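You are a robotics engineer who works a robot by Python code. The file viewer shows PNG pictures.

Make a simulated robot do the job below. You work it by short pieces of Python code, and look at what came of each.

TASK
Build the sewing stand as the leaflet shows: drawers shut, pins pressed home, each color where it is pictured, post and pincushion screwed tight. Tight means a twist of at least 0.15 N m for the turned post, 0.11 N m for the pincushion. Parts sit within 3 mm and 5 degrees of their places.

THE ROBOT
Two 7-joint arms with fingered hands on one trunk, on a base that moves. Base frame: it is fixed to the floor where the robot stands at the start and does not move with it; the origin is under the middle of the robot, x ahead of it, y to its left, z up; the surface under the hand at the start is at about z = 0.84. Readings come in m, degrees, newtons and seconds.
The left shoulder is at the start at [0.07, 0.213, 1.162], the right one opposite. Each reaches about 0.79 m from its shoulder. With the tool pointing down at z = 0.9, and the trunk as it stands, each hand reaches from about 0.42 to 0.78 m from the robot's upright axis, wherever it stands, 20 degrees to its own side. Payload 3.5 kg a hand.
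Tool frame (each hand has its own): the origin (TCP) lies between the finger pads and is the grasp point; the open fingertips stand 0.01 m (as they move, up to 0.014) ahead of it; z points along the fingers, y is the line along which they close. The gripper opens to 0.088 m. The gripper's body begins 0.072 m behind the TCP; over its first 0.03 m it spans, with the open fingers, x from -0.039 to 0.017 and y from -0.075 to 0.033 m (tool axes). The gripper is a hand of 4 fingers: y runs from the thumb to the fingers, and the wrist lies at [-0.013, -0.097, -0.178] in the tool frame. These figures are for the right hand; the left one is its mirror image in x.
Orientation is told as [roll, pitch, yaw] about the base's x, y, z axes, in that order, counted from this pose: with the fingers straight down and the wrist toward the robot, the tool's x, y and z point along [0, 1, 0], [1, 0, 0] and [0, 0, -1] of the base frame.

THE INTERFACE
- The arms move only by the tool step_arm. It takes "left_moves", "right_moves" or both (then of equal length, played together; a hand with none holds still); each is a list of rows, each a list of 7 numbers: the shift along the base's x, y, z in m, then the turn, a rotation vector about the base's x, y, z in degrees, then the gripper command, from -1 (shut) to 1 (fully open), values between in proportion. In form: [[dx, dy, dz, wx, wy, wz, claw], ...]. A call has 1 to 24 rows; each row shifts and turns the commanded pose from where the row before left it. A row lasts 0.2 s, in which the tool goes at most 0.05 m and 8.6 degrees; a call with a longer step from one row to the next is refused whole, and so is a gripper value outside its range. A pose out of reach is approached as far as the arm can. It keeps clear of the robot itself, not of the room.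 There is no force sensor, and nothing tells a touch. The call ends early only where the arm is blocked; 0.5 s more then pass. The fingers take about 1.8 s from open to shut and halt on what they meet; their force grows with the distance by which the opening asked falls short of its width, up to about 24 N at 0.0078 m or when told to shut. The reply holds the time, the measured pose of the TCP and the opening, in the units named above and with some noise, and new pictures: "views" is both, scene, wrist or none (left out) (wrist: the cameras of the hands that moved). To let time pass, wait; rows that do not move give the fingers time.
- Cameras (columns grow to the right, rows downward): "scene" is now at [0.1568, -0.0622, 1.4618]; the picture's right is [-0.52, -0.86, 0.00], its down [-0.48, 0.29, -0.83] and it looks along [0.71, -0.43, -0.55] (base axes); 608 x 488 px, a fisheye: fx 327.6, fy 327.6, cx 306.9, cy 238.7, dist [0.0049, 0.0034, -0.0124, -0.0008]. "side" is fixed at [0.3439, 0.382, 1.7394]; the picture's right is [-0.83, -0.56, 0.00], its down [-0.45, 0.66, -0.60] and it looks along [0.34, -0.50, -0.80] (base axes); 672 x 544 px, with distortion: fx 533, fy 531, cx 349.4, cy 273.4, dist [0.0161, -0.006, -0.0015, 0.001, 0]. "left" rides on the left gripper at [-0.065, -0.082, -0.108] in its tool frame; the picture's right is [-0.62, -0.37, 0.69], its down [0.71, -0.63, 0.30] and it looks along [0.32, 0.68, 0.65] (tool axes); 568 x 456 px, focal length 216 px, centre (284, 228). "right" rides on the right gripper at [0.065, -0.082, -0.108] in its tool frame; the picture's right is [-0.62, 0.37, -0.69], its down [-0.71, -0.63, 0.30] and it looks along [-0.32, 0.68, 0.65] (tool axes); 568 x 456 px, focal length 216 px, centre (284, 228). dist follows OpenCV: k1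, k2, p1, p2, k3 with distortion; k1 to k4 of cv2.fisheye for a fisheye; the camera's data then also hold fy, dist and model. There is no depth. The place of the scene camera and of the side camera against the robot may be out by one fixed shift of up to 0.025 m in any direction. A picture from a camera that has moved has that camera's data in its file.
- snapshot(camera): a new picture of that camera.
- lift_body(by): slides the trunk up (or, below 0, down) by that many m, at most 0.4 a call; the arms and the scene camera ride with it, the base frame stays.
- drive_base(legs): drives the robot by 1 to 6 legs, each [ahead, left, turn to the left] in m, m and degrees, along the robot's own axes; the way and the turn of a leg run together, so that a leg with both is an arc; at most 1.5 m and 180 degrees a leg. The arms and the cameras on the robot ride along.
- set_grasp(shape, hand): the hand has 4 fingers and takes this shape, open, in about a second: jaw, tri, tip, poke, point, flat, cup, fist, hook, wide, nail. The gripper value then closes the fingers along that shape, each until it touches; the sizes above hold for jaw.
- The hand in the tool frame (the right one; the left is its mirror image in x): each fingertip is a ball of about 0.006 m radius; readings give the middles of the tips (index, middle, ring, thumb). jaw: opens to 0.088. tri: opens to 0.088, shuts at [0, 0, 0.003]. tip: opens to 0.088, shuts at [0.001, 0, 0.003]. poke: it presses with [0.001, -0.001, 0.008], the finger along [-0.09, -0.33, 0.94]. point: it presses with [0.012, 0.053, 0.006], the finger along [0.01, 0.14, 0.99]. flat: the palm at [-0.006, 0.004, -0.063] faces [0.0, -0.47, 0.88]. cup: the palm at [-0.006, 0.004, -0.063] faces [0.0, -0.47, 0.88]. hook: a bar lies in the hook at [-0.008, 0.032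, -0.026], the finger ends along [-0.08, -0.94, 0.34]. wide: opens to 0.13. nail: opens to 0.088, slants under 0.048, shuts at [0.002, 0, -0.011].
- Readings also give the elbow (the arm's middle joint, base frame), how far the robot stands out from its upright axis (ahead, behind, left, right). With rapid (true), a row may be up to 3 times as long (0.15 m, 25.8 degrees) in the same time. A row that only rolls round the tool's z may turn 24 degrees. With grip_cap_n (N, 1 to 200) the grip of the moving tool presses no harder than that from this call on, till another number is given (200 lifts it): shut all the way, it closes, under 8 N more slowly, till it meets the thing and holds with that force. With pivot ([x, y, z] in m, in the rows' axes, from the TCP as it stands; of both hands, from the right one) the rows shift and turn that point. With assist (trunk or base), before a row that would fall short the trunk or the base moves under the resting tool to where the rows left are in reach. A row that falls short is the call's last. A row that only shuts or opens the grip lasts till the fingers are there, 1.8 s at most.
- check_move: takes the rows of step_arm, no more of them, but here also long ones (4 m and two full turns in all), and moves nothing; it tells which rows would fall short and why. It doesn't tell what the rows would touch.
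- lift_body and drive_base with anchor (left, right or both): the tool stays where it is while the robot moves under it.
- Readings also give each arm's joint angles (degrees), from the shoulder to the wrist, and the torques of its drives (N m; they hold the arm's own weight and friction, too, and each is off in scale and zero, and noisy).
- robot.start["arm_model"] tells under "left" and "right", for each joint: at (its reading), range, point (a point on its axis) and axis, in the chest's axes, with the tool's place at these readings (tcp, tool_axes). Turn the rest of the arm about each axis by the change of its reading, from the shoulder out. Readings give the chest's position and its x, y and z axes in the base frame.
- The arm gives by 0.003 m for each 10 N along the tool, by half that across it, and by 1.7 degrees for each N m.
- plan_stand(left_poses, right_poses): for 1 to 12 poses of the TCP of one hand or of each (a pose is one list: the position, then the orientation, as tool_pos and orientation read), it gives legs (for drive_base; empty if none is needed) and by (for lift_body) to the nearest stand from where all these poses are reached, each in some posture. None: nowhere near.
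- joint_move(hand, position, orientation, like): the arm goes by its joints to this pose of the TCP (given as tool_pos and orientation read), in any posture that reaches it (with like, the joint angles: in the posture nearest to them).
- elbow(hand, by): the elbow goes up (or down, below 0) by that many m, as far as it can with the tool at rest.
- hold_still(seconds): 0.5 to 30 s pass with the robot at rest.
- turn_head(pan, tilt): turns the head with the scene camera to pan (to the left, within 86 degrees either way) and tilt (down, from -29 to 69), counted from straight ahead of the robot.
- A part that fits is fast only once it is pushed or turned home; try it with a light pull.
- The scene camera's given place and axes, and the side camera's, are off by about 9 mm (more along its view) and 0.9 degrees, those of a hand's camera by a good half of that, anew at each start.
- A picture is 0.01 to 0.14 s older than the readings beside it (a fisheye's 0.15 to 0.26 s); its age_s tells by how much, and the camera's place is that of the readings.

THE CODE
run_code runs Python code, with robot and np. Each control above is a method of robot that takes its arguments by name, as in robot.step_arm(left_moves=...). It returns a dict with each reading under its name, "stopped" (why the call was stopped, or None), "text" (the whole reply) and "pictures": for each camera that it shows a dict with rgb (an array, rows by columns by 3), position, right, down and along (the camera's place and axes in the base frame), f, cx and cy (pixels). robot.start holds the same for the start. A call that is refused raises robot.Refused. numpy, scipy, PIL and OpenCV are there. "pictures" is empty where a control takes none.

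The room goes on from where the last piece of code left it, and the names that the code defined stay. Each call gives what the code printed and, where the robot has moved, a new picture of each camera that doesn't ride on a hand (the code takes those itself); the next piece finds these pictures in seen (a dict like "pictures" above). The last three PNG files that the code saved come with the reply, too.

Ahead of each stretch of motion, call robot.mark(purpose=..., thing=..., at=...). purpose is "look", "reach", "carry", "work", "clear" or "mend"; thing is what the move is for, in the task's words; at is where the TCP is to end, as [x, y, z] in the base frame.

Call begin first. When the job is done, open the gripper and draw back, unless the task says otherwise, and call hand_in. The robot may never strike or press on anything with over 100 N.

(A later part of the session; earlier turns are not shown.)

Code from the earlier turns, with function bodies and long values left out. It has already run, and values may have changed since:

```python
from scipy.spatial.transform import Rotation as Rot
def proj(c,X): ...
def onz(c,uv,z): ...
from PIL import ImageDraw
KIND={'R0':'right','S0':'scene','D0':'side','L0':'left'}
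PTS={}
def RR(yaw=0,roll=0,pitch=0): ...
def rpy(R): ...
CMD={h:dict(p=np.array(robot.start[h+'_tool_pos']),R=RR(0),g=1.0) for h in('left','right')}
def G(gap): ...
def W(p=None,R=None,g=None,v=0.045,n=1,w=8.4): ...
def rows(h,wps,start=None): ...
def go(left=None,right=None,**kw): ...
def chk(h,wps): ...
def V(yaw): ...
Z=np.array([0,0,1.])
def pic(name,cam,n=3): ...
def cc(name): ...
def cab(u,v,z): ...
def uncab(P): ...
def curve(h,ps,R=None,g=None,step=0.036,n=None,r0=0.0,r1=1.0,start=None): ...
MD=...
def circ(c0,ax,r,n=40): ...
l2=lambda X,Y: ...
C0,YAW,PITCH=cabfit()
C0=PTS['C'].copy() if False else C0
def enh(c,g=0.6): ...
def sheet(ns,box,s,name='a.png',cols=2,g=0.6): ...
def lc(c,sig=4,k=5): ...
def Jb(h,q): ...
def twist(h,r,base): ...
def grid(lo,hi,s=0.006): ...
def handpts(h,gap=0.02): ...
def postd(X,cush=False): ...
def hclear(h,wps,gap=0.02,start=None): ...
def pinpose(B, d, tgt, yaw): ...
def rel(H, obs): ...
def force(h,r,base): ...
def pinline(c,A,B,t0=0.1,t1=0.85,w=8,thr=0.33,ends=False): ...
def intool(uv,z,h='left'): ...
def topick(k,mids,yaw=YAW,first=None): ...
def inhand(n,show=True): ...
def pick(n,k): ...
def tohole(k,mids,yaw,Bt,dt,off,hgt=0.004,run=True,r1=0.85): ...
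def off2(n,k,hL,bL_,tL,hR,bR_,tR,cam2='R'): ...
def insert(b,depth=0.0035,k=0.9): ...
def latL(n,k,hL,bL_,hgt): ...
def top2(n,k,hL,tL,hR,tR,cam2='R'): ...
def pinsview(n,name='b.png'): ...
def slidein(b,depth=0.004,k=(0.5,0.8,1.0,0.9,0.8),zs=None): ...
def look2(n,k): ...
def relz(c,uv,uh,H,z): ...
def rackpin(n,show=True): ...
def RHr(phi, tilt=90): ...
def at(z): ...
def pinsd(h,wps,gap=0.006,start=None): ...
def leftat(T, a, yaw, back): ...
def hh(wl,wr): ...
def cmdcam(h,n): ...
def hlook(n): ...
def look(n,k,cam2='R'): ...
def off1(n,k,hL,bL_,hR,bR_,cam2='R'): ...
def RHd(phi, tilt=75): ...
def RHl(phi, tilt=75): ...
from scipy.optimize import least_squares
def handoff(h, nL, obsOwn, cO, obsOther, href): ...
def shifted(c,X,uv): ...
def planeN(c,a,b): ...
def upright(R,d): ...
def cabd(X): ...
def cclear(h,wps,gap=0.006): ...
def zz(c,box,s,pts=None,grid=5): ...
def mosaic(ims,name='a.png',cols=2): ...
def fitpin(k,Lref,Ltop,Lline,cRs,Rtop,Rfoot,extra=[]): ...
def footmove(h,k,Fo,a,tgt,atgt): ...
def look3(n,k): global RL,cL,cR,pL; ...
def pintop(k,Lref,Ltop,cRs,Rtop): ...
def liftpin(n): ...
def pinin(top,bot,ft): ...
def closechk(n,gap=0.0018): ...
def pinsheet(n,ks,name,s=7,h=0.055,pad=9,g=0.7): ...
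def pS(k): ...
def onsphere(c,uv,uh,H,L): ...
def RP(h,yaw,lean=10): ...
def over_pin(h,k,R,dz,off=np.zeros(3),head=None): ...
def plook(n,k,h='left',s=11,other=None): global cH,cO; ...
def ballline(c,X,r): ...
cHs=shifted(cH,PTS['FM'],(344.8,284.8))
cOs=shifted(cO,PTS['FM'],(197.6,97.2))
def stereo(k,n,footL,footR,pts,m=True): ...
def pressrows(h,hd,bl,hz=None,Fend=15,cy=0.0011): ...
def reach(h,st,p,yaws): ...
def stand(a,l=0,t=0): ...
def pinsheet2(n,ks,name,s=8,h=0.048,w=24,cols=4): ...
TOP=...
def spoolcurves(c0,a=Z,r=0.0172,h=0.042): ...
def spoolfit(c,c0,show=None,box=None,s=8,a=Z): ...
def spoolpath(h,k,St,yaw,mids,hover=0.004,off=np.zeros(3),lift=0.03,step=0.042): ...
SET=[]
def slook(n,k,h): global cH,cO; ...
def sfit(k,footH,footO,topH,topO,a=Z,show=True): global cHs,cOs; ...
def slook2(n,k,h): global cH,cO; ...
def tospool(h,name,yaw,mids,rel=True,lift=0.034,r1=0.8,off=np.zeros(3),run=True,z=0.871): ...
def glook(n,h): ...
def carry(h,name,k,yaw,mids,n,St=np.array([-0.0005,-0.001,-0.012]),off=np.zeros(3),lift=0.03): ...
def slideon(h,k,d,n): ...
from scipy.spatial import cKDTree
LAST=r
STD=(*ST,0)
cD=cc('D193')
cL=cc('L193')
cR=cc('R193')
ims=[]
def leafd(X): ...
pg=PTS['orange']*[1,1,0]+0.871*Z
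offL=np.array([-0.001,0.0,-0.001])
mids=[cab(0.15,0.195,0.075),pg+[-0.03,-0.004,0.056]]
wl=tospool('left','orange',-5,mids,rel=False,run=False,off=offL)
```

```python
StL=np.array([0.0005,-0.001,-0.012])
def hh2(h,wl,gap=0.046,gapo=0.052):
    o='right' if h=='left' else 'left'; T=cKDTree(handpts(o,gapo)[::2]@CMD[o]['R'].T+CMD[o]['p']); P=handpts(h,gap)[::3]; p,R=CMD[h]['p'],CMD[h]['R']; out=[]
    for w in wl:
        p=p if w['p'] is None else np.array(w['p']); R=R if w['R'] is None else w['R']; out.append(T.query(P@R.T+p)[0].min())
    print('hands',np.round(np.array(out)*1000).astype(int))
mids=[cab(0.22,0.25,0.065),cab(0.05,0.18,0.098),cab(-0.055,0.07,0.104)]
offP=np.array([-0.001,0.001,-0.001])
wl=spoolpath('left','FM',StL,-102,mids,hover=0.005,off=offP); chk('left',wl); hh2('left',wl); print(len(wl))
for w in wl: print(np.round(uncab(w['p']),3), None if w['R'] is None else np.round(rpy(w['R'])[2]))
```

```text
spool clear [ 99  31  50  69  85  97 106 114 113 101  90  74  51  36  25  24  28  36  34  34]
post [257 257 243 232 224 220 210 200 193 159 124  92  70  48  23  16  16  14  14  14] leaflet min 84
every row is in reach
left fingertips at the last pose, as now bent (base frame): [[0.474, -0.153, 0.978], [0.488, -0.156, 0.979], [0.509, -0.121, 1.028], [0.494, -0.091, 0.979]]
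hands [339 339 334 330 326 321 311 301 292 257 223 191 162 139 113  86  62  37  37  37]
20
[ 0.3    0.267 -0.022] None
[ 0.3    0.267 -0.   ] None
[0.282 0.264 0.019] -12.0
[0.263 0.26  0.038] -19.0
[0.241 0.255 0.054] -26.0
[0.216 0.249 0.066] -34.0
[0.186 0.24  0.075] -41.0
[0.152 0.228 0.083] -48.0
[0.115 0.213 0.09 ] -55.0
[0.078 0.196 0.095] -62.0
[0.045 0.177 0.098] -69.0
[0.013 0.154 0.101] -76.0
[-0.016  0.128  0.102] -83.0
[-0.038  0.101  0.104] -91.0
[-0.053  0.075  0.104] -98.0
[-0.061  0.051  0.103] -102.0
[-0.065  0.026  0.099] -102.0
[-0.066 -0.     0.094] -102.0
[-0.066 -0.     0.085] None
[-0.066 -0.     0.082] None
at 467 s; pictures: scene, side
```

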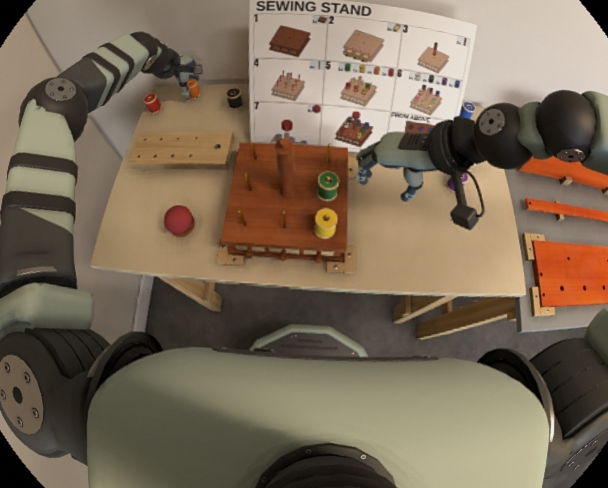

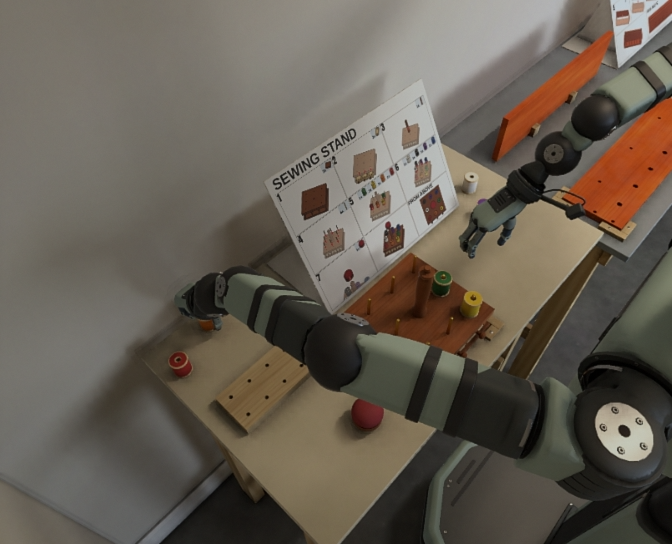

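```python
mids=[cab(0.22,0.25,0.065),cab(0.05,0.185,0.098),cab(-0.06,0.07,0.104)]
carry('left','orange','FM',-102,mids,195,St=StL,off=offP)
```

```text
[[-0.0078, 0.0199, 0.0029], [0.0062, 0.0189, 0.0036], [0.0, -0.0204, 0.0027]]
spool clear [ 99  31  50  69  86  97 107 115 114 103  92  76  54  34  25  24  28  36  34  34]
post [257 257 243 232 224 220 209 200 194 159 125  94  73  50  26  18  17  14  14  14] leaflet min 84
left t 473.3 pos [ 0.4898 -0.1225  0.9832] rpy [-0.2, -0.1, -101.5] err mm [4.8 2.  1. ] deg [-0.1  0.2  0.5] gap 0.0283 q [135.0, 38.4, 44.9, 131.7, 18.8, -18.9, -87.0] tau [8.74, -0.96, 5.91, -1.05, -0.92, -0.16, -0.12]
[[355.0, 278.6], [323.4, 270.0], [280.5, 256.7]]
[[216.5, 147.3], [241.4, 121.6], [272.0, 87.7]]
[[-0.0071, 0.02, 0.0028], [0.0085, 0.0179, 0.0034], [0.0205, -0.0038, -0.0522], [0.0003, -0.0229, 0.0021]]
at 473 s; pictures: scene, side, a.png
```

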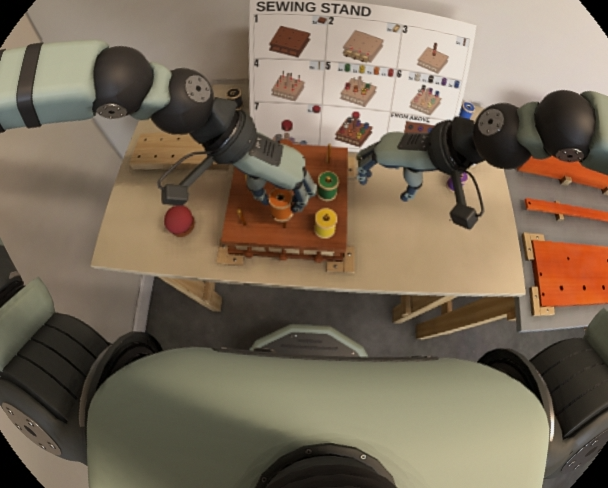

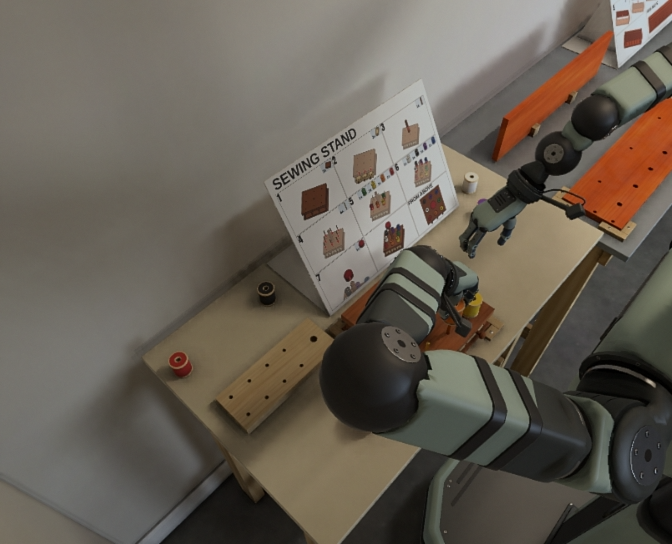

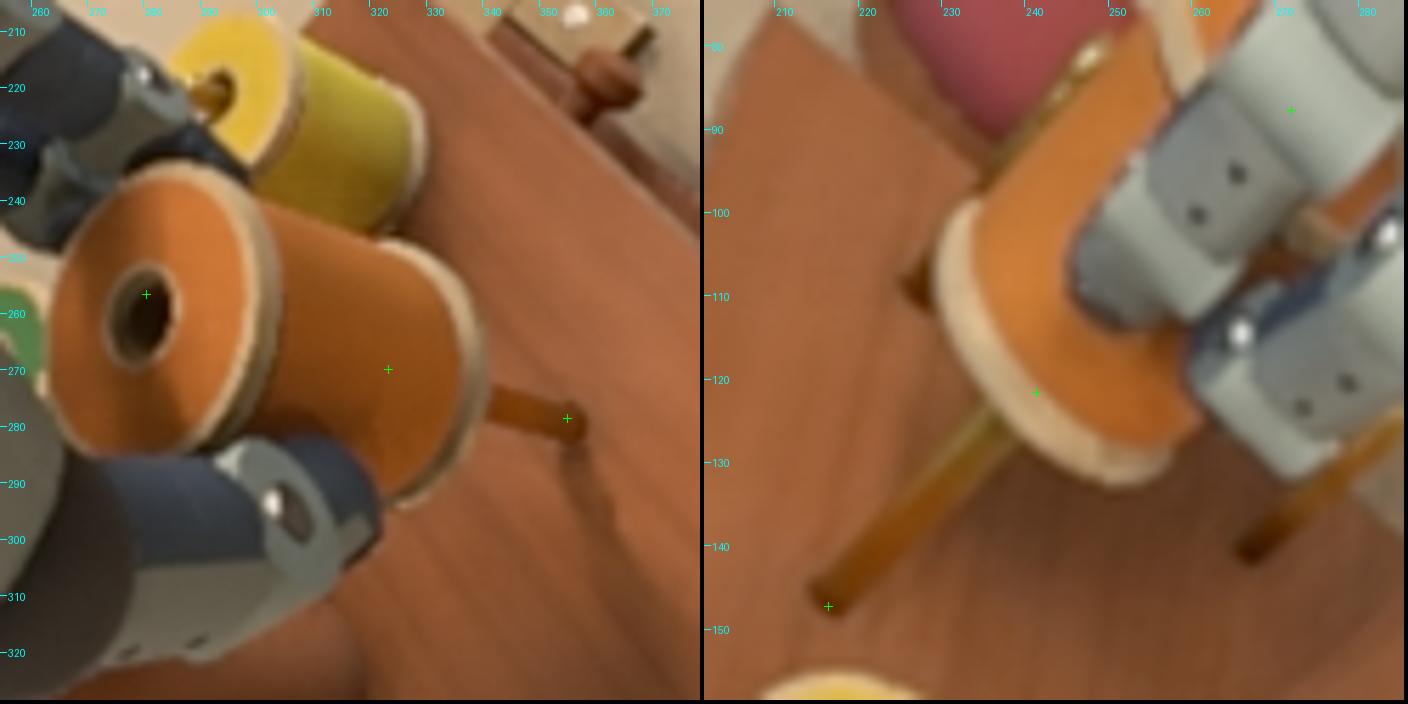

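```python
def px(c_is_own,k,P):
    # mosaic coordinates of slook -> pixels
    c,w=(cH,62) if c_is_own else (cO,42); u=proj(c,[PTS[k],PTS[k]+TOP[k],PTS[k]+TOP[k]+0.046*Z]); m=((u[0]+u[2])/2).astype(int); x0,y0=max(0,m[0]-w),max(0,m[1]-w); s=700/(2*w)
    P=np.atleast_2d(np.array(P,float)); return np.c_[x0+(P[:,0]-(0 if c_is_own else 704))/s-.5,y0+P[:,1]/s-.5]
def circd(c,C,pts):
    u=proj(c,C); a,b=u[:-1],u[1:]; out=[]; ctr=u.mean(0)
    for p in pts:
        t=np.clip(((p-a)*(b-a)).sum(1)/(((b-a)**2).sum(1)+1e-12),0,1); q=a+t[:,None]*(b-a); i=np.argmin(np.linalg.norm(q-p,axis=1)); out.append(np.linalg.norm(q[i]-p)*np.sign(np.linalg.norm(p-ctr)-np.linalg.norm(q[i]-ctr)))
    return np.array(out)
def sfit2(k,footH,footO,topH,outH,outO,topO=None):
    global cHs,cOs
    cHs=shifted(cH,PTS[k],px(1,k,footH)[0]); cOs=shifted(cO,PTS[k],px(0,k,footO)[0]) if footO is not None else cO; tH=px(1,k,topH)[0]; oH=px(1,k,outH); oO=px(0,k,outO)
    def f(x):
        B=PTS[k]+TOP[k]+x[:3]*1e-3; a=np.array([x[3]/42,x[4]/42,1]); a/=np.linalg.norm(a); C=circ(B+0.001*a,a,0.0165)
        e=[1.5*(proj(cHs,B+0.042*a)[0]-tH),circd(cHs,C,oH),circd(cOs,C,oO),x[3:]/3]
        if topO is not None: e.append(1.5*(proj(cOs,B+0.042*a)[0]-px(0,k,topO)[0]))
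        return np.concatenate(e)
    s=least_squares(f,[0,0,5,0,0],diff_step=None,x_scale=1.0); x=s.x; print('bottom - pin top',np.round(x[:3],1),'top lean mm',np.round(x[3:],1),'res',np.round(s.fun,1))
    B=PTS[k]+TOP[k]+x[:3]*1e-3; a=np.array([x[3]/42,x[4]/42,1]); a/=np.linalg.norm(a); X=B+0.042*a; ims=[]
    for c,w in ((cHs,52),(cOs,36)):
        m=proj(c,X-0.04*a)[0].astype(int); x0,y0=max(0,m[0]-w),max(0,m[1]-w); box=(x0,y0,x0+2*w,y0+2*w); sc=640/(2*w); im=zz(enh(c,.75),box,sc,None,grid=10); D=ImageDraw.Draw(im)
        for C in [circ(X,a,0.0148),circ(B+0.001*a,a,0.0165),np.array([PTS[k],PTS[k]+TOP[k]])]: D.line([((u-box[0]+.5)*sc,(v-box[1]+.5)*sc) for u,v in proj(c,C)],fill=(0,255,255))
        ims.append(im)
    mosaic(ims,'a.png'); return x[:3]*1e-3
d=sfit2('FM',(570,423),(830,593),(143,316),[(400,240),(455,270),(489,350),(475,440),(440,490),(405,507)],[(936,260),(945,330),(990,405),(1060,470),(1120,487),(955,213)])
```

```text
bottom - pin top [-0.6  1.5  2.8] top lean mm [ 3.1 -2.1] res [ 0.2  0.2  1.5  0.1 -0.4  0.   0.9  0.9 -0.4  0.1 -0.1  0.2  0.6  0.2  1.  -0.7]
at 473 s; pictures: a.png
```

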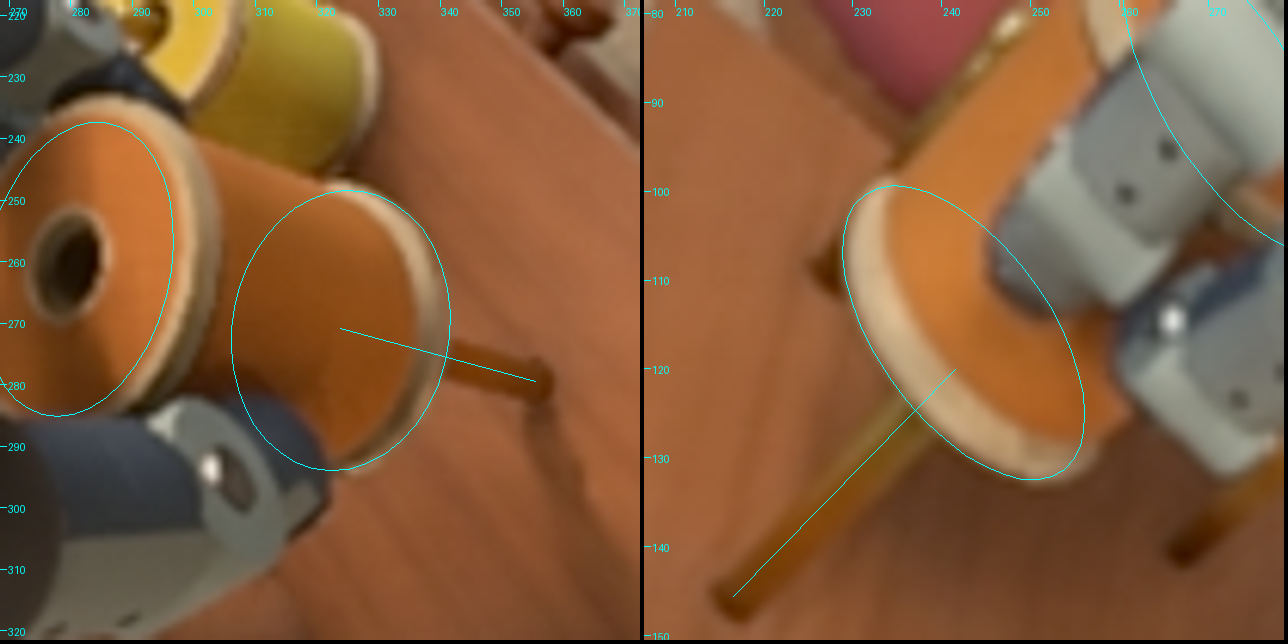

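```python
pic('S195','scene',5); c=cc('S195'); k='FM'; c=shifted(c,PTS['FM'],proj(c,PTS['FM'])[0]+[-0.8,-0.5])
B=PTS[k]+TOP[k]+d; ims=[]
for cam,w in((c,24),):
  for a in (np.array([3.1/42,-2.1/42,1]),Z):
    m=proj(cam,B+0.005*Z)[0].astype(int); box=(m[0]-w,m[1]-w,m[0]+w,m[1]+w); sc=600/(2*w); im=zz(enh(cam,.75),box,sc,None,grid=10); D=ImageDraw.Draw(im)
    for C in [circ(B+0.042*a,a,0.0148),circ(B+0.042*a,a,0.005),circ(B+0.001*a,a,0.0165),np.array([PTS[k],PTS[k]+TOP[k]])]: D.line([((u-box[0]+.5)*sc,(v-box[1]+.5)*sc) for u,v in proj(cam,C)],fill=(0,255,255))
    ims.append(im)
mosaic(ims,'a.png')
```

```text
at 473 s; pictures: a.png
```

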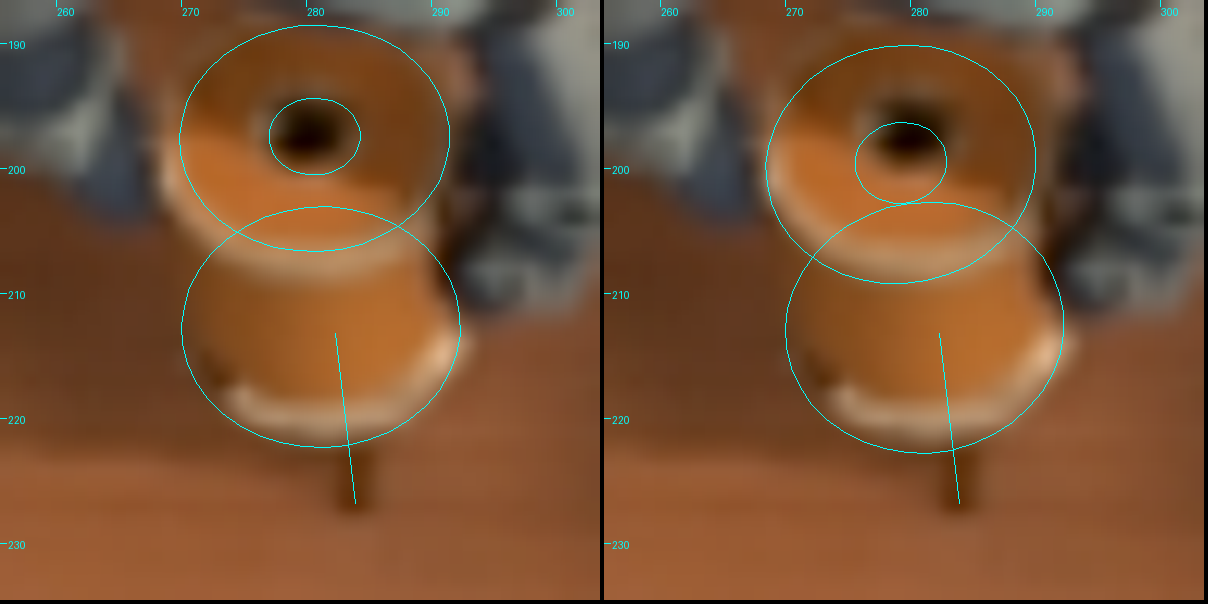

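```python
def slideon(h,k,d,n,lean=(0,0)):
    p0=CMD[h]['p'].copy(); b=np.array(LAST[h+'_joint torques']); c=-np.array(d)*[1,1,0]; e=-0.45*TOP[k]*[1,1,0]-0.71e-3*np.array([lean[0],lean[1],0]); D=d[2]+0.048+0.0005
    go(**{h:[W(p0+c-(d[2]-0.001)*Z),W(p0+c-(d[2]+0.004)*Z),W(p0+c+0.35*e-(d[2]+0.013)*Z),W(p0+c+0.75*e-(d[2]+0.028)*Z),W(p0+c+e-(D-0.007)*Z),W(p0+c+e-D*Z)]},grip_cap_n=7)
    force(h,LAST,b); slook2(n,k,h)
slideon('left','FM',np.array([-0.0003,0.0013,0.0033]),196,lean=(3,-1.6))
```

```text
left t 474.8 pos [ 0.4856 -0.1228  0.9321] rpy [-0.2, -0.1, -101.5] err mm [3.  1.7 1.7] deg [-0.1  0.2  0.5] gap 0.0285 q [126.5, 36.8, 42.6, 131.3, 17.0, -11.3, -92.8] tau [9.29, -0.74, 5.74, 0.07, -0.84, -0.11, -0.1]
F [-0.3  0.5  0.3] res [-1.1 -0.4  0.2 -2.5 -0.1 -1.3 -0.3]
at 475 s; pictures: scene, side, a.png
```

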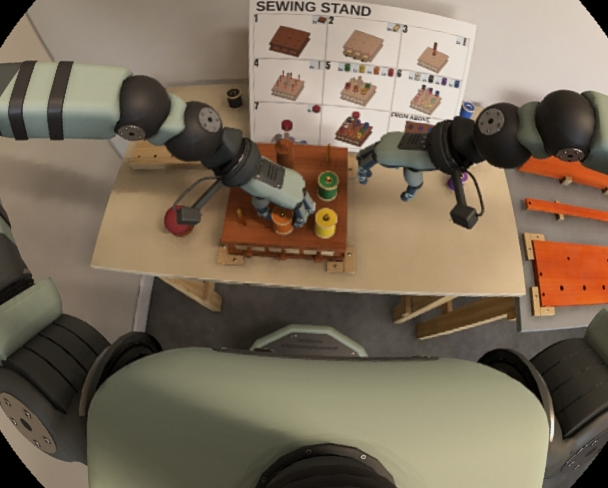

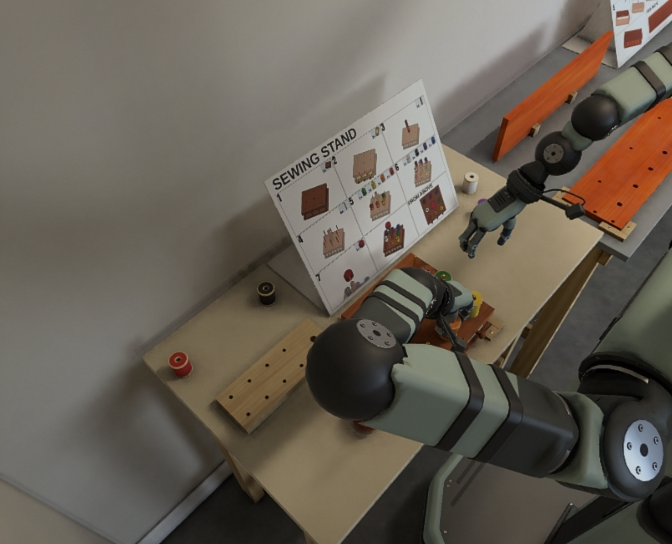

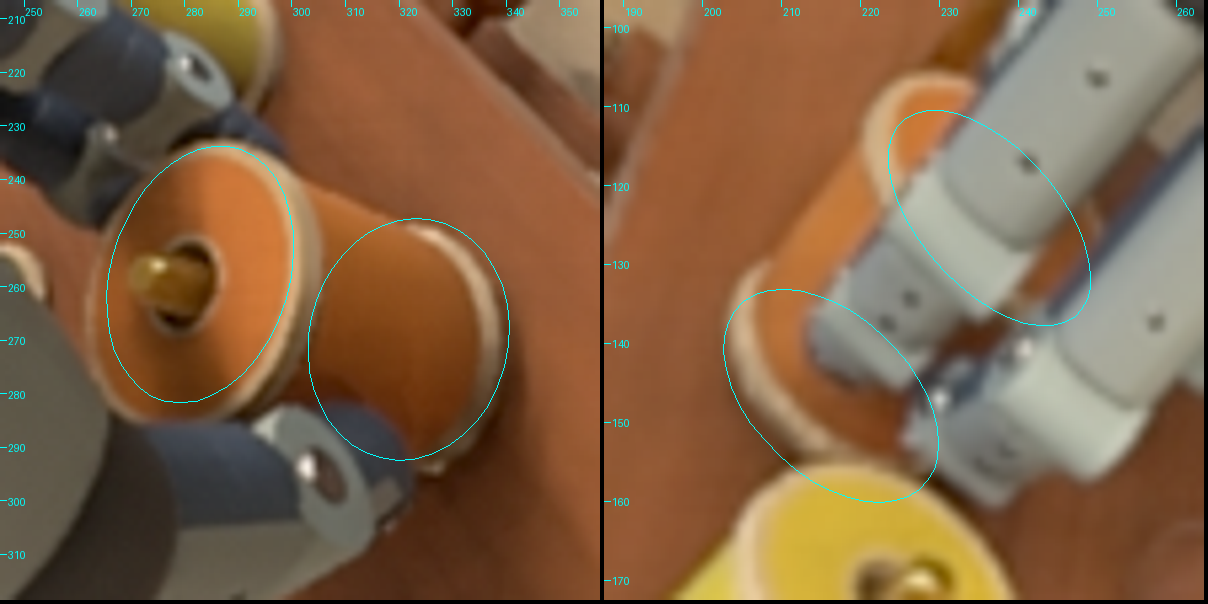

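```python
SET.append('FM')
def tospool(h,name,yaw,mids,rel=True,lift=0.034,r0=0.0,r1=0.8,off=np.zeros(3),run=True,z=0.871,gap=0.052,other=None):
    R=RR(yaw); pg=PTS[name]*[1,1,0]+z*Z+off; p0=CMD[h]['p'].copy()
    first=[W(g=G(0.046)),W(p0+0.014*Z),W(p0+lift*Z)] if rel else []
    st=dict(p=first[-1]['p'],R=CMD[h]['R'],g=G(0.046)) if rel else None
    wl=curve(h,mids+[pg+0.03*Z],R,g=G(gap),step=0.042,r0=r0,r1=r1,start=st)+[W(pg+0.012*Z),W(pg+0.003*Z),W(pg)]
    hclear(h,first+wl,0.05); pinsd(h,first+wl,0.05)
    if run:
        if rel: robot.mark(purpose='clear',thing='spool',at=[float(v) for v in p0+lift*Z]); go(**{h:first},quiet=True)
        robot.mark(purpose='reach',thing=name+' spool',at=[float(v) for v in pg]); go(**{h:wl},**(other or {}))
    return first+wl
PTS['red']=PTS['red']+[0.001,0.0008,0]
pg=PTS['red']*[1,1,0]+0.871*Z; offL=np.array([-0.0015,-0.0005,-0.0005])
mids=[cab(-0.06,0.06,0.086),cab(0.05,0.215,0.086),pg+[-0.028,-0.016,0.056]]
wl=tospool('left','red',0,mids,run=False,off=offL,r0=0.18,r1=0.92); chk('left',wl); print(len(wl))
```

```text
post [ 12  16  16  16  14  11  29  58  80 112 149 189 215 223 234 246 255 267 283 299 299 299 299] leaflet min 149
pins [  0   0   0   8  17  19  20  26  45  76  98 127 161 193 190 194 195 199 208 221 219 218 218]
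every row is in reach
left fingertips at the last pose, as now bent (base frame): [[0.881, 0.179, 0.868], [0.88, 0.195, 0.868], [0.855, 0.208, 0.922], [0.839, 0.187, 0.869]]
23
at 475 s; pictures: scene, side
```

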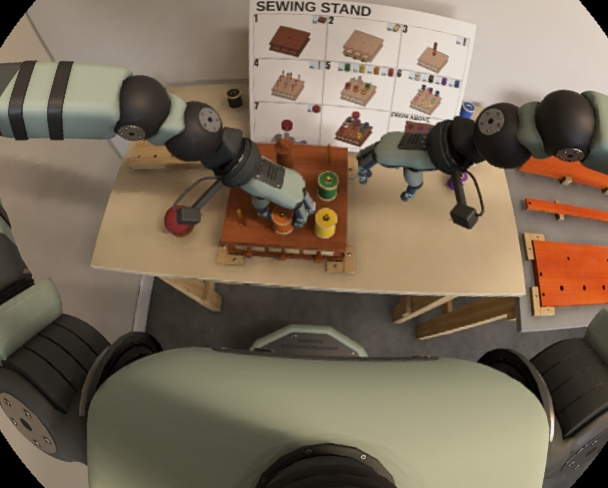

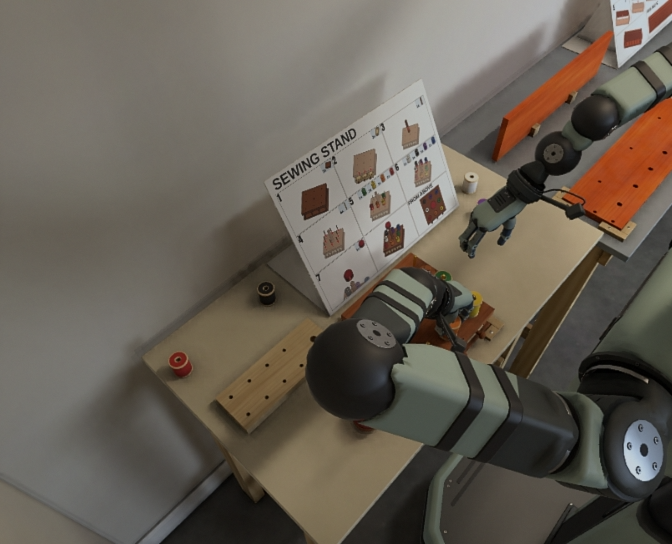

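```python
mids=[cab(-0.068,0.068,0.088),cab(0.05,0.225,0.086),pg+[-0.028,-0.016,0.056]]
wl=tospool('left','red',0,mids,run=False,off=offL,r0=0.22,r1=0.92)
rc=robot.check_move(left_moves=rows('left',wl)[:24]); print(rc['text'][:200],len(rows('left',wl)))
if 'every row is in reach' in rc['text']:
    tospool('left','red',0,mids,off=offL,r0=0.22,r1=0.92); glook(197,'left')
```

```text
post [ 12  16  16  19  20  21  30  52  79 101 132 168 205 224 230 240 249 257 268 283 299 299 299 299] leaflet min 155
pins [  0   0   0   7  17  21  21  23  45  65  93 113 141 172 197 194 196 196 199 208 221 219 218 218]
every row is in reach
left fingertips at the last pose, as now bent (base frame): [[0.881, 0.179, 0.868], [0.879, 0.195, 0.868], [0.855, 0.208, 0.921], [0.838, 0.187, 0.868]] 24
post [ 12  16  16  19  20  21  30  52  79 101 132 168 205 224 230 240 249 257 268 283 299 299 299 299] leaflet min 155
pins [  0   0   0   7  17  21  21  23  45  65  93 113 141 172 197 194 196 196 199 208 221 219 218 218]
left t 482.1 pos [0.8612 0.188  0.871 ] rpy [0.1, 0.0, 0.1] err mm [3.2 2.8 0.5] deg [0.1 0.  0.1] gap 0.0514 q [101.9, 37.5, 36.0, 53.3, 22.6, -11.1, -46.9] tau [15.25, -1.42, 4.68, -2.64, -0.59, 0.13, -0.06]
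[[-0.0087, 0.0317, 0.0042], [0.0069, 0.0313, 0.0038], [0.0208, -0.0068, -0.0469], [-0.0001, -0.0319, 0.0028]]
at 482 s; pictures: scene, side, a.png
```

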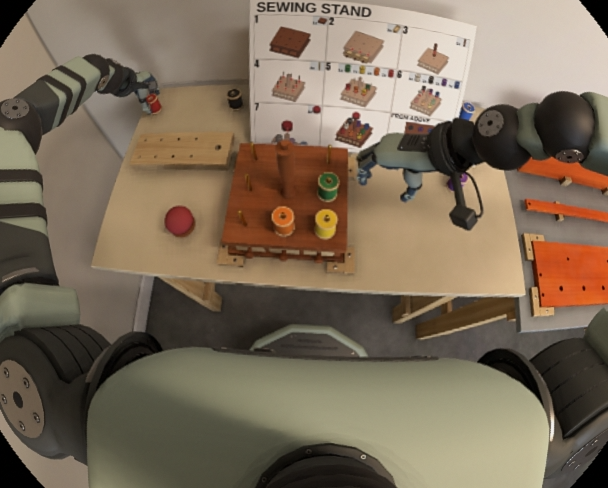

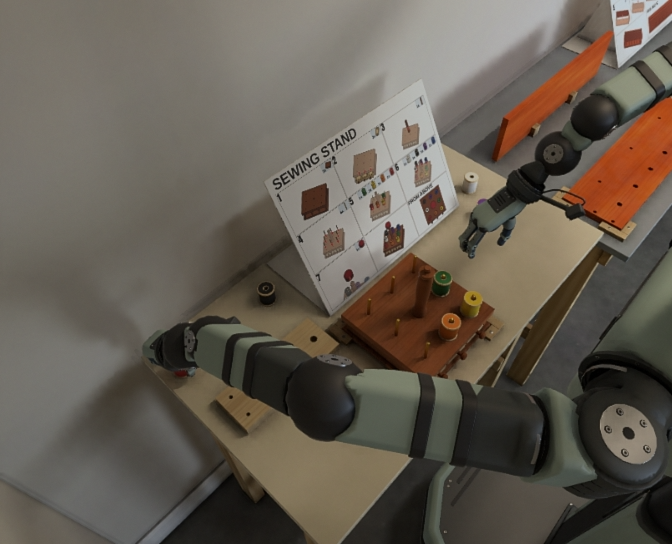

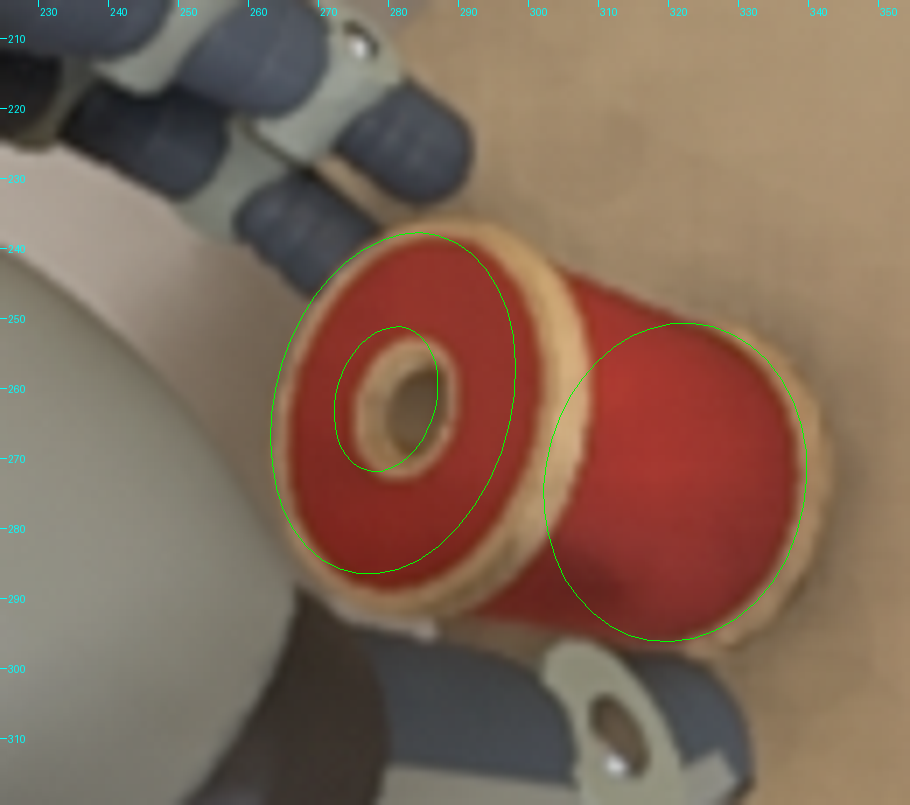

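```python
CMD['left']['p']=CMD['left']['p']+[0.0025,0.0018,0.001]
def carry(h,name,k,yaw,mids,n,St=np.array([-0.0005,-0.001,-0.012]),off=np.zeros(3),lift=0.03,fix=None,other=None):
    robot.mark(purpose='carry',thing=name+' spool',at=[float(v) for v in PTS[k]+0.031*Z])
    go(**{h:([W(CMD[h]['p']+np.array(fix))] if fix is not None else [])+[W(g=G(0.027))]},grip_cap_n=7,quiet=True); ft=np.array(LAST[h+'_fingertips']); print(ft[[0,1,3]].tolist())
    w=(ft[0,1]+ft[1,1])/2-ft[3,1]
    if not 0.036<w<0.045: glook(n,h); raise RuntimeError('grip looks wrong %.4f'%w)
    wl=spoolpath(h,k,St,yaw,mids,hover=0.005,off=off,lift=lift); go(**{h:wl},**(other or {}),grip_cap_n=7); slook(n,k,h)
mids=[cab(0.19,0.32,0.062),cab(0.04,0.225,0.092),cab(-0.05,0.125,0.098)]
wl=spoolpath('left','FL',StL,-105,mids,hover=0.005); rc=robot.check_move(left_moves=rows('left',wl)[:24]); print(rc['text'][:200],len(wl))
if 'every row is in reach' in rc['text']:
    carry('left','red','FL',-105,mids,198,St=StL,off=np.array([-0.001,0,0]),fix=[-0.0018,-0.0012,0])
```

```text
spool clear [ 99  32  50  68  84  95 103 110 116 121 116  97  81  69  58  50  38  36  35]
post [302 302 291 283 277 268 258 249 225 188 155 128 108  81  57  37  23  23  23] leaflet min 166
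every row is in reach
left fingertips at the last pose, as now bent (base frame): [[0.48, -0.087, 0.978], [0.495, -0.091, 0.978], [0.518, -0.058, 1.029], [0.504, -0.027, 0.979]] 19
[[-0.0077, 0.02, 0.0028], [0.0084, 0.0199, 0.0028], [0.0002, -0.0205, 0.0012]]
spool clear [ 99  32  51  69  84  95 103 111 117 121 116  97  81  69  58  50  38  35  35]
post [300 300 289 281 276 268 257 249 225 187 155 128 107  81  56  37  24  23  23] leaflet min 166
left t 488.6 pos [ 0.4936 -0.06    0.9836] rpy [-0.2, -0.3, -104.8] err mm [-1.3 -1.8  0.4] deg [-0.2  0.3  0.2] gap 0.0282 q [142.1, 48.3, 35.4, 132.3, 22.0, -27.8, -99.5] tau [7.99, -3.71, 5.92, -0.79, -0.88, -0.21, -0.05]
[[354.1, 283.2], [323.7, 277.1], [279.8, 264.9]]
[[227.1, 110.6], [250.4, 82.4], [277.7, 47.9]]
[[-0.007, 0.0187, 0.0024], [0.0082, 0.0194, 0.0024], [0.0212, -0.0041, -0.052], [0.0002, -0.0205, 0.0012]]
at 489 s; pictures: scene, side, a.png
```

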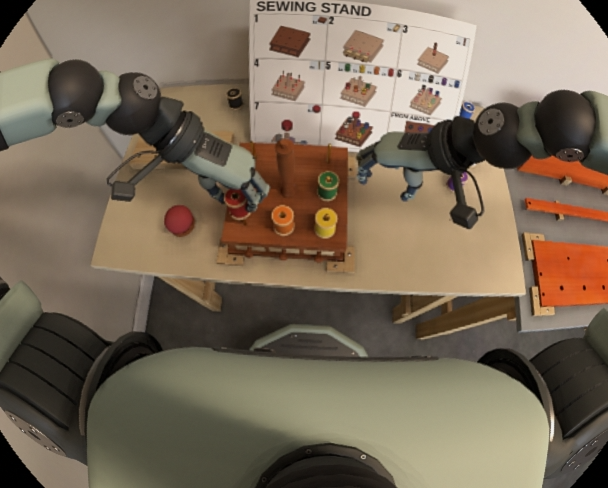

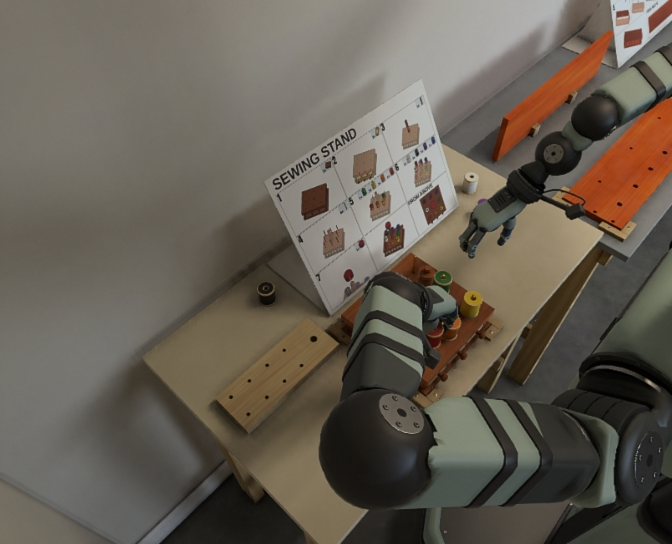

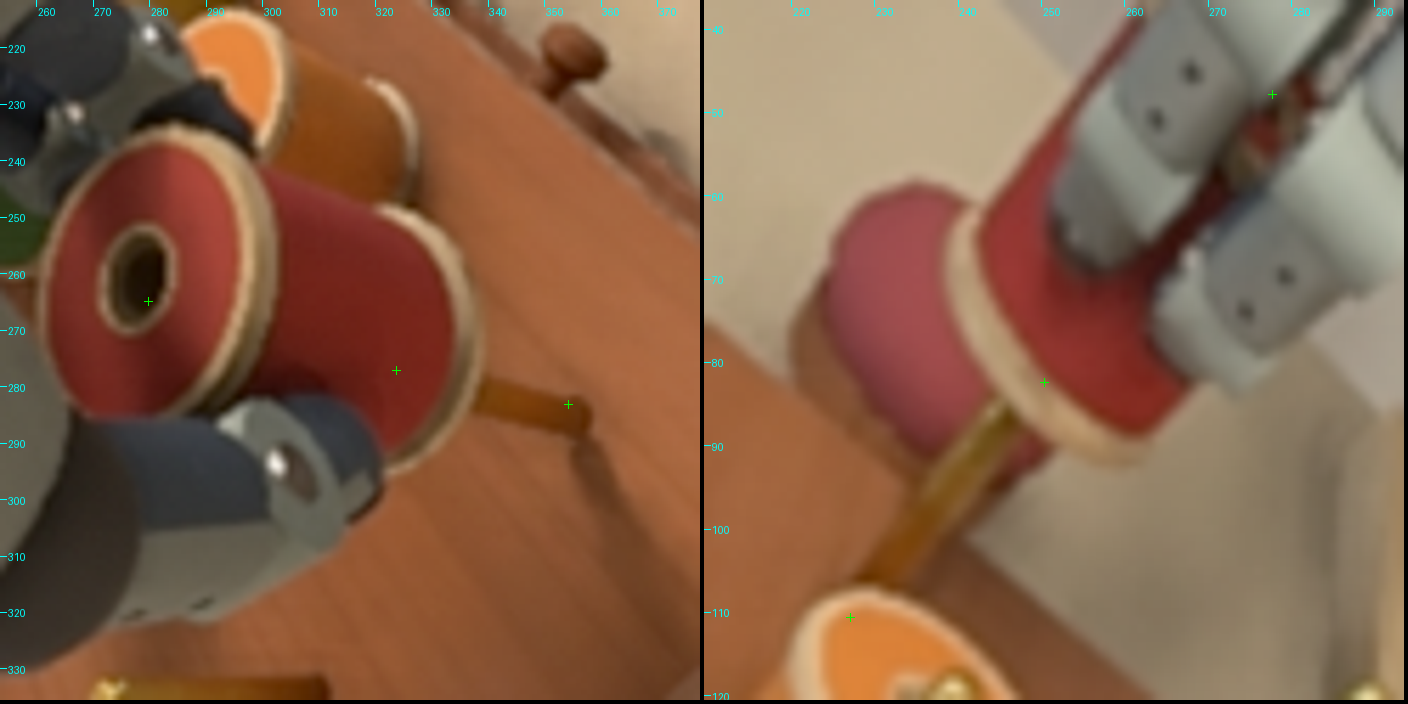

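```python
d=sfit2('FL',(574,415),(851.5,605),(137,279),[(390,204),(445,232),(478,300),(482,360),(455,425),(405,470)],[(960,212),(946,270),(975,350),(1030,415),(1085,457),(1125,467)])
def scheck(k,d,lean,n,sh=(-0.8,-0.5)):
    pic('S%d'%n,'scene',5); c=cc('S%d'%n); c=shifted(c,PTS[k],proj(c,PTS[k])[0]+sh); B=PTS[k]+TOP[k]+d; w=24; a=np.array([lean[0]/42,lean[1]/42,1])
    m=proj(c,B+0.005*Z)[0].astype(int); box=(m[0]-w,m[1]-w,m[0]+w,m[1]+w); sc=600/(2*w); im=zz(enh(c,.75),box,sc,None,grid=10); D=ImageDraw.Draw(im)
    for C in [circ(B+0.042*a,a,0.0148),circ(B+0.042*a,a,0.005),circ(B+0.001*a,a,0.0165),np.array([PTS[k],PTS[k]+TOP[k]])]: D.line([((u-box[0]+.5)*sc,(v-box[1]+.5)*sc) for u,v in proj(c,C)],fill=(0,255,255))
    im.save('b.png')
scheck('FL',d,(0,0),198)
```

```text
bottom - pin top [-3.5 -3.5  4.3] top lean mm [ 2.5 -1.1] res [-0.   0.1  1.3  0.  -0.6  0.   0.2  1.2  0.5 -0.   0.4 -0.1  0.   0.7  0.8 -0.4]
at 489 s; pictures: a.png, b.png
```

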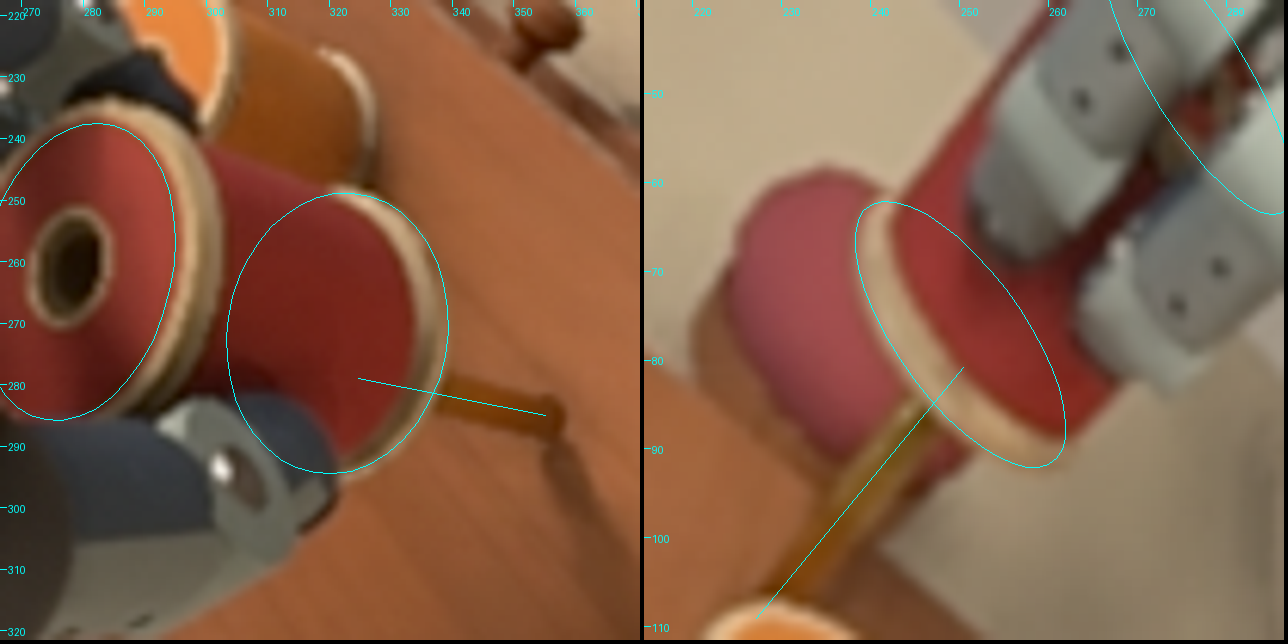

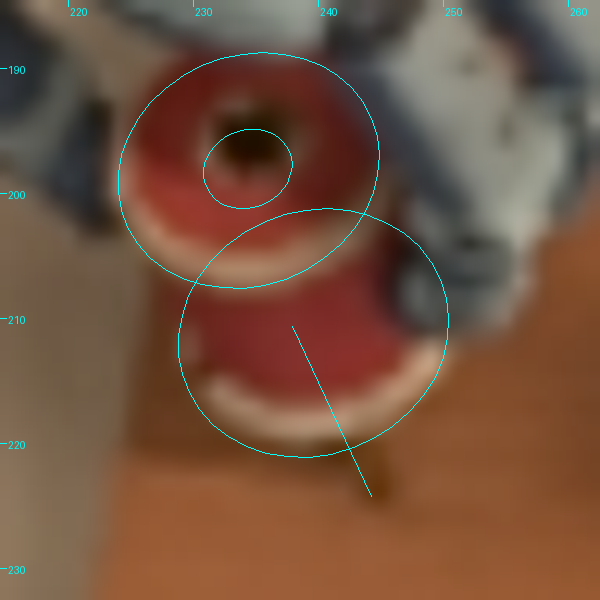

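```python
def slideon(h,k,d,n,lean=(0,0)):
    p0=CMD[h]['p'].copy(); b=np.array(LAST[h+'_joint torques']); c=-np.array(d)*[1,1,0]; e=-0.45*TOP[k]*[1,1,0]-0.71e-3*np.array([lean[0],lean[1],0]); D=d[2]+0.048+0.001
    pre=[W(p0+c-max(d[2]-0.003,0)*Z)] if np.linalg.norm(c)>0.0025 else []
    go(**{h:pre+[W(p0+c-(d[2]-0.001)*Z),W(p0+c-(d[2]+0.004)*Z),W(p0+c+0.35*e-(d[2]+0.013)*Z),W(p0+c+0.75*e-(d[2]+0.028)*Z),W(p0+c+e-(D-0.007)*Z),W(p0+c+e-D*Z)]},grip_cap_n=7)
    force(h,LAST,b); slook2(n,k,h)
slideon('left','FL',np.array([-0.003,-0.0033,0.0045]),199,lean=(2.3,-1.0))
```

```text
left t 490.5 pos [ 0.4953 -0.0553  0.9302] rpy [-0.2, -0.4, -104.8] err mm [-0.3 -0.4  0.5] deg [-0.3  0.3  0.2] gap 0.0282 q [133.4, 46.9, 31.7, 130.9, 18.7, -20.9, -106.4] tau [8.67, -2.19, 4.91, 0.0, -0.3, -0.17, -0.11]
F [0.1 2.9 0.5] res [-1.2 -2.8  1.  -2.5  0.2 -0.5  1.3]
at 490 s; pictures: scene, side, a.png
```

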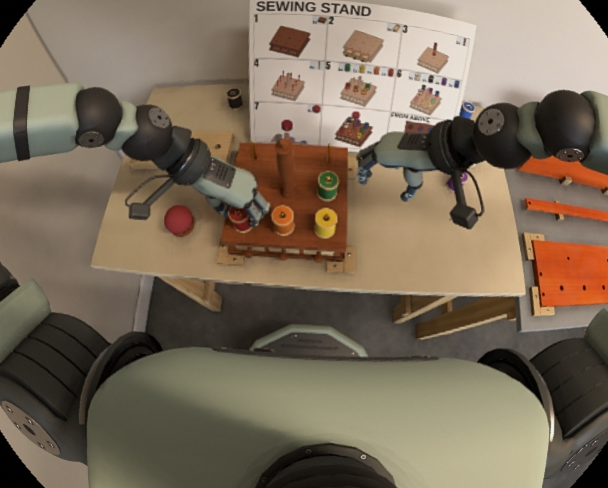

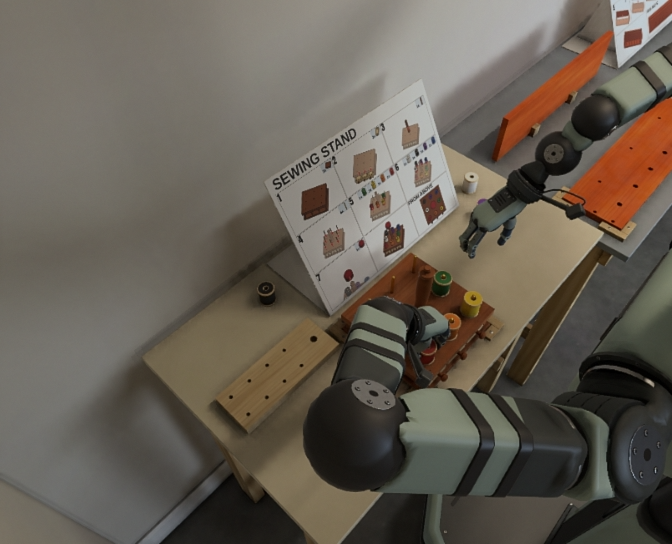

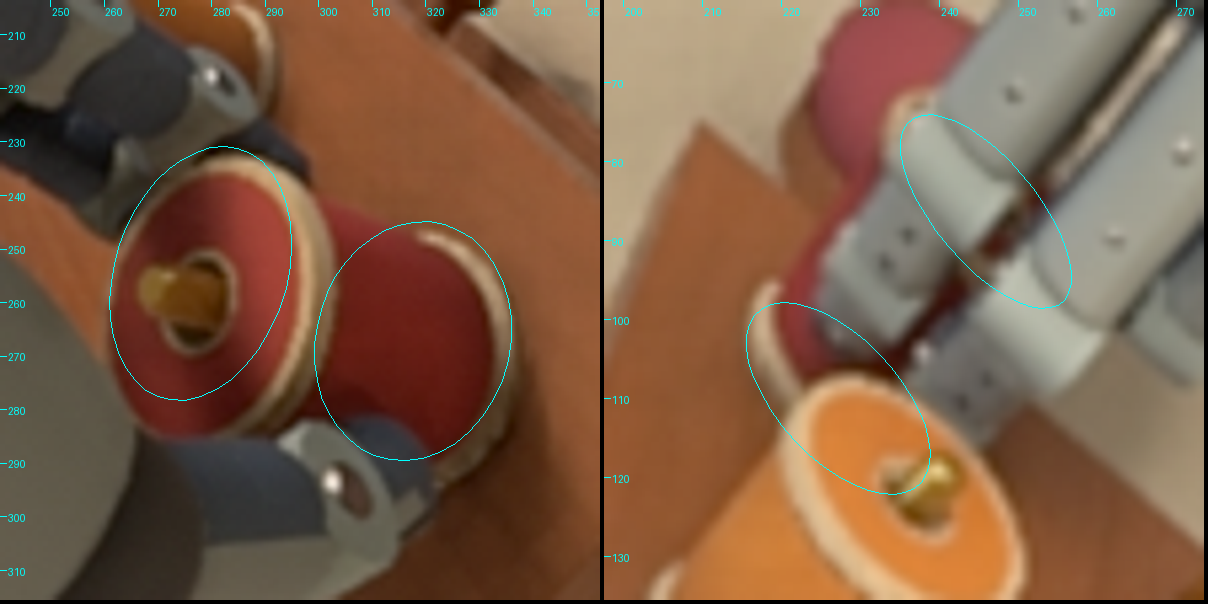

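```python
SET.append('FL')
pic('D199','side',4); pic('R199b','right',3); KIND['R199b']='right'
ims=[]
for nm,k,w in(('D191','white',16),('D191','purple',16),('S192','blue',14),('S191','purple',14),('S195','blue',14),('D199','white',16)):
    c=cc(nm); X=PTS[k]; m=proj(c,X-0.02*Z)[0].astype(int); box=(m[0]-w,m[1]-w,m[0]+w,m[1]+w); s=300/(2*w); im=zz(enh(c,.75),box,s,None,grid=10); D=ImageDraw.Draw(im)
    for C in [circ(X,Z,0.0148),circ(X,Z,0.005),circ(X-0.041*Z,Z,0.0165)]: D.line([((u-box[0]+.5)*s,(v-box[1]+.5)*s) for u,v in proj(c,C)],fill=(0,255,255))
    ims.append(im.resize((300,300)))
mosaic(ims,'a.png')
for k in('white','purple','blue'): print(k,np.round(PTS[k],4),np.round(uncab(PTS[k]),3))
for y in(-8,0,5,10,15,20):
    print(y,end=' '); hclear('right',[W(PTS['ML']+z*Z,RR(y)) for z in(0.14,0.11,0.085,0.06,0.03)],0.046)
for z in(0.93,0.98,1.04,1.09): print(z,reach('right',STD,PTS['ML']*[1,1,0]+z*Z,[-8,-4,0,4,8,15]),'|',reach('right',STD,(PTS['ML']+0.012*V(YAW))*[1,1,0]+z*Z,[-8,-4,0,4,8,15]))
print(MD['right']['rng'])
```

```text
white [ 0.6404 -0.5369  0.8821] [ 0.148 -0.386 -0.018]
purple [ 0.5785 -0.4741  0.8819] [ 0.077 -0.333 -0.018]
blue [ 0.7733 -0.5688  0.8819] [ 0.284 -0.398 -0.018]
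-8 post [23 20 13 13  9] leaflet min 134
0 post [22 19 12 12  8] leaflet min 131
5 post [21 18 11 11  8] leaflet min 130
10 post [19 17 10 10  6] leaflet min 129
15 post [17 15  8  8  6] leaflet min 128
20 post [15 12  5  5  5] leaflet min 127
0.93 -8:- -4:99 0:102 4:104 8:105 15:107 | -8:- -4:- 0:98 4:100 8:102 15:104
0.98 -8:99 -4:102 0:103 4:105 8:106 15:108 | -8:- -4:97 0:100 4:102 8:103 15:105
1.04 -8:99 -4:100 0:102 4:104 8:105 15:107 | -8:95 -4:97 0:99 4:101 8:102 15:104
1.09 -8:95 -4:97 0:99 4:101 8:102 15:104 | -8:92 -4:94 0:96 4:98 8:99 15:101
[[ -66.  170.]
 [ -23.  147.]
 [-147.  147.]
 [   2.  144.]
 [ -84.   84.]
 [-115.  115.]
 [-172.  172.]]
at 490 s; pictures: a.png
```

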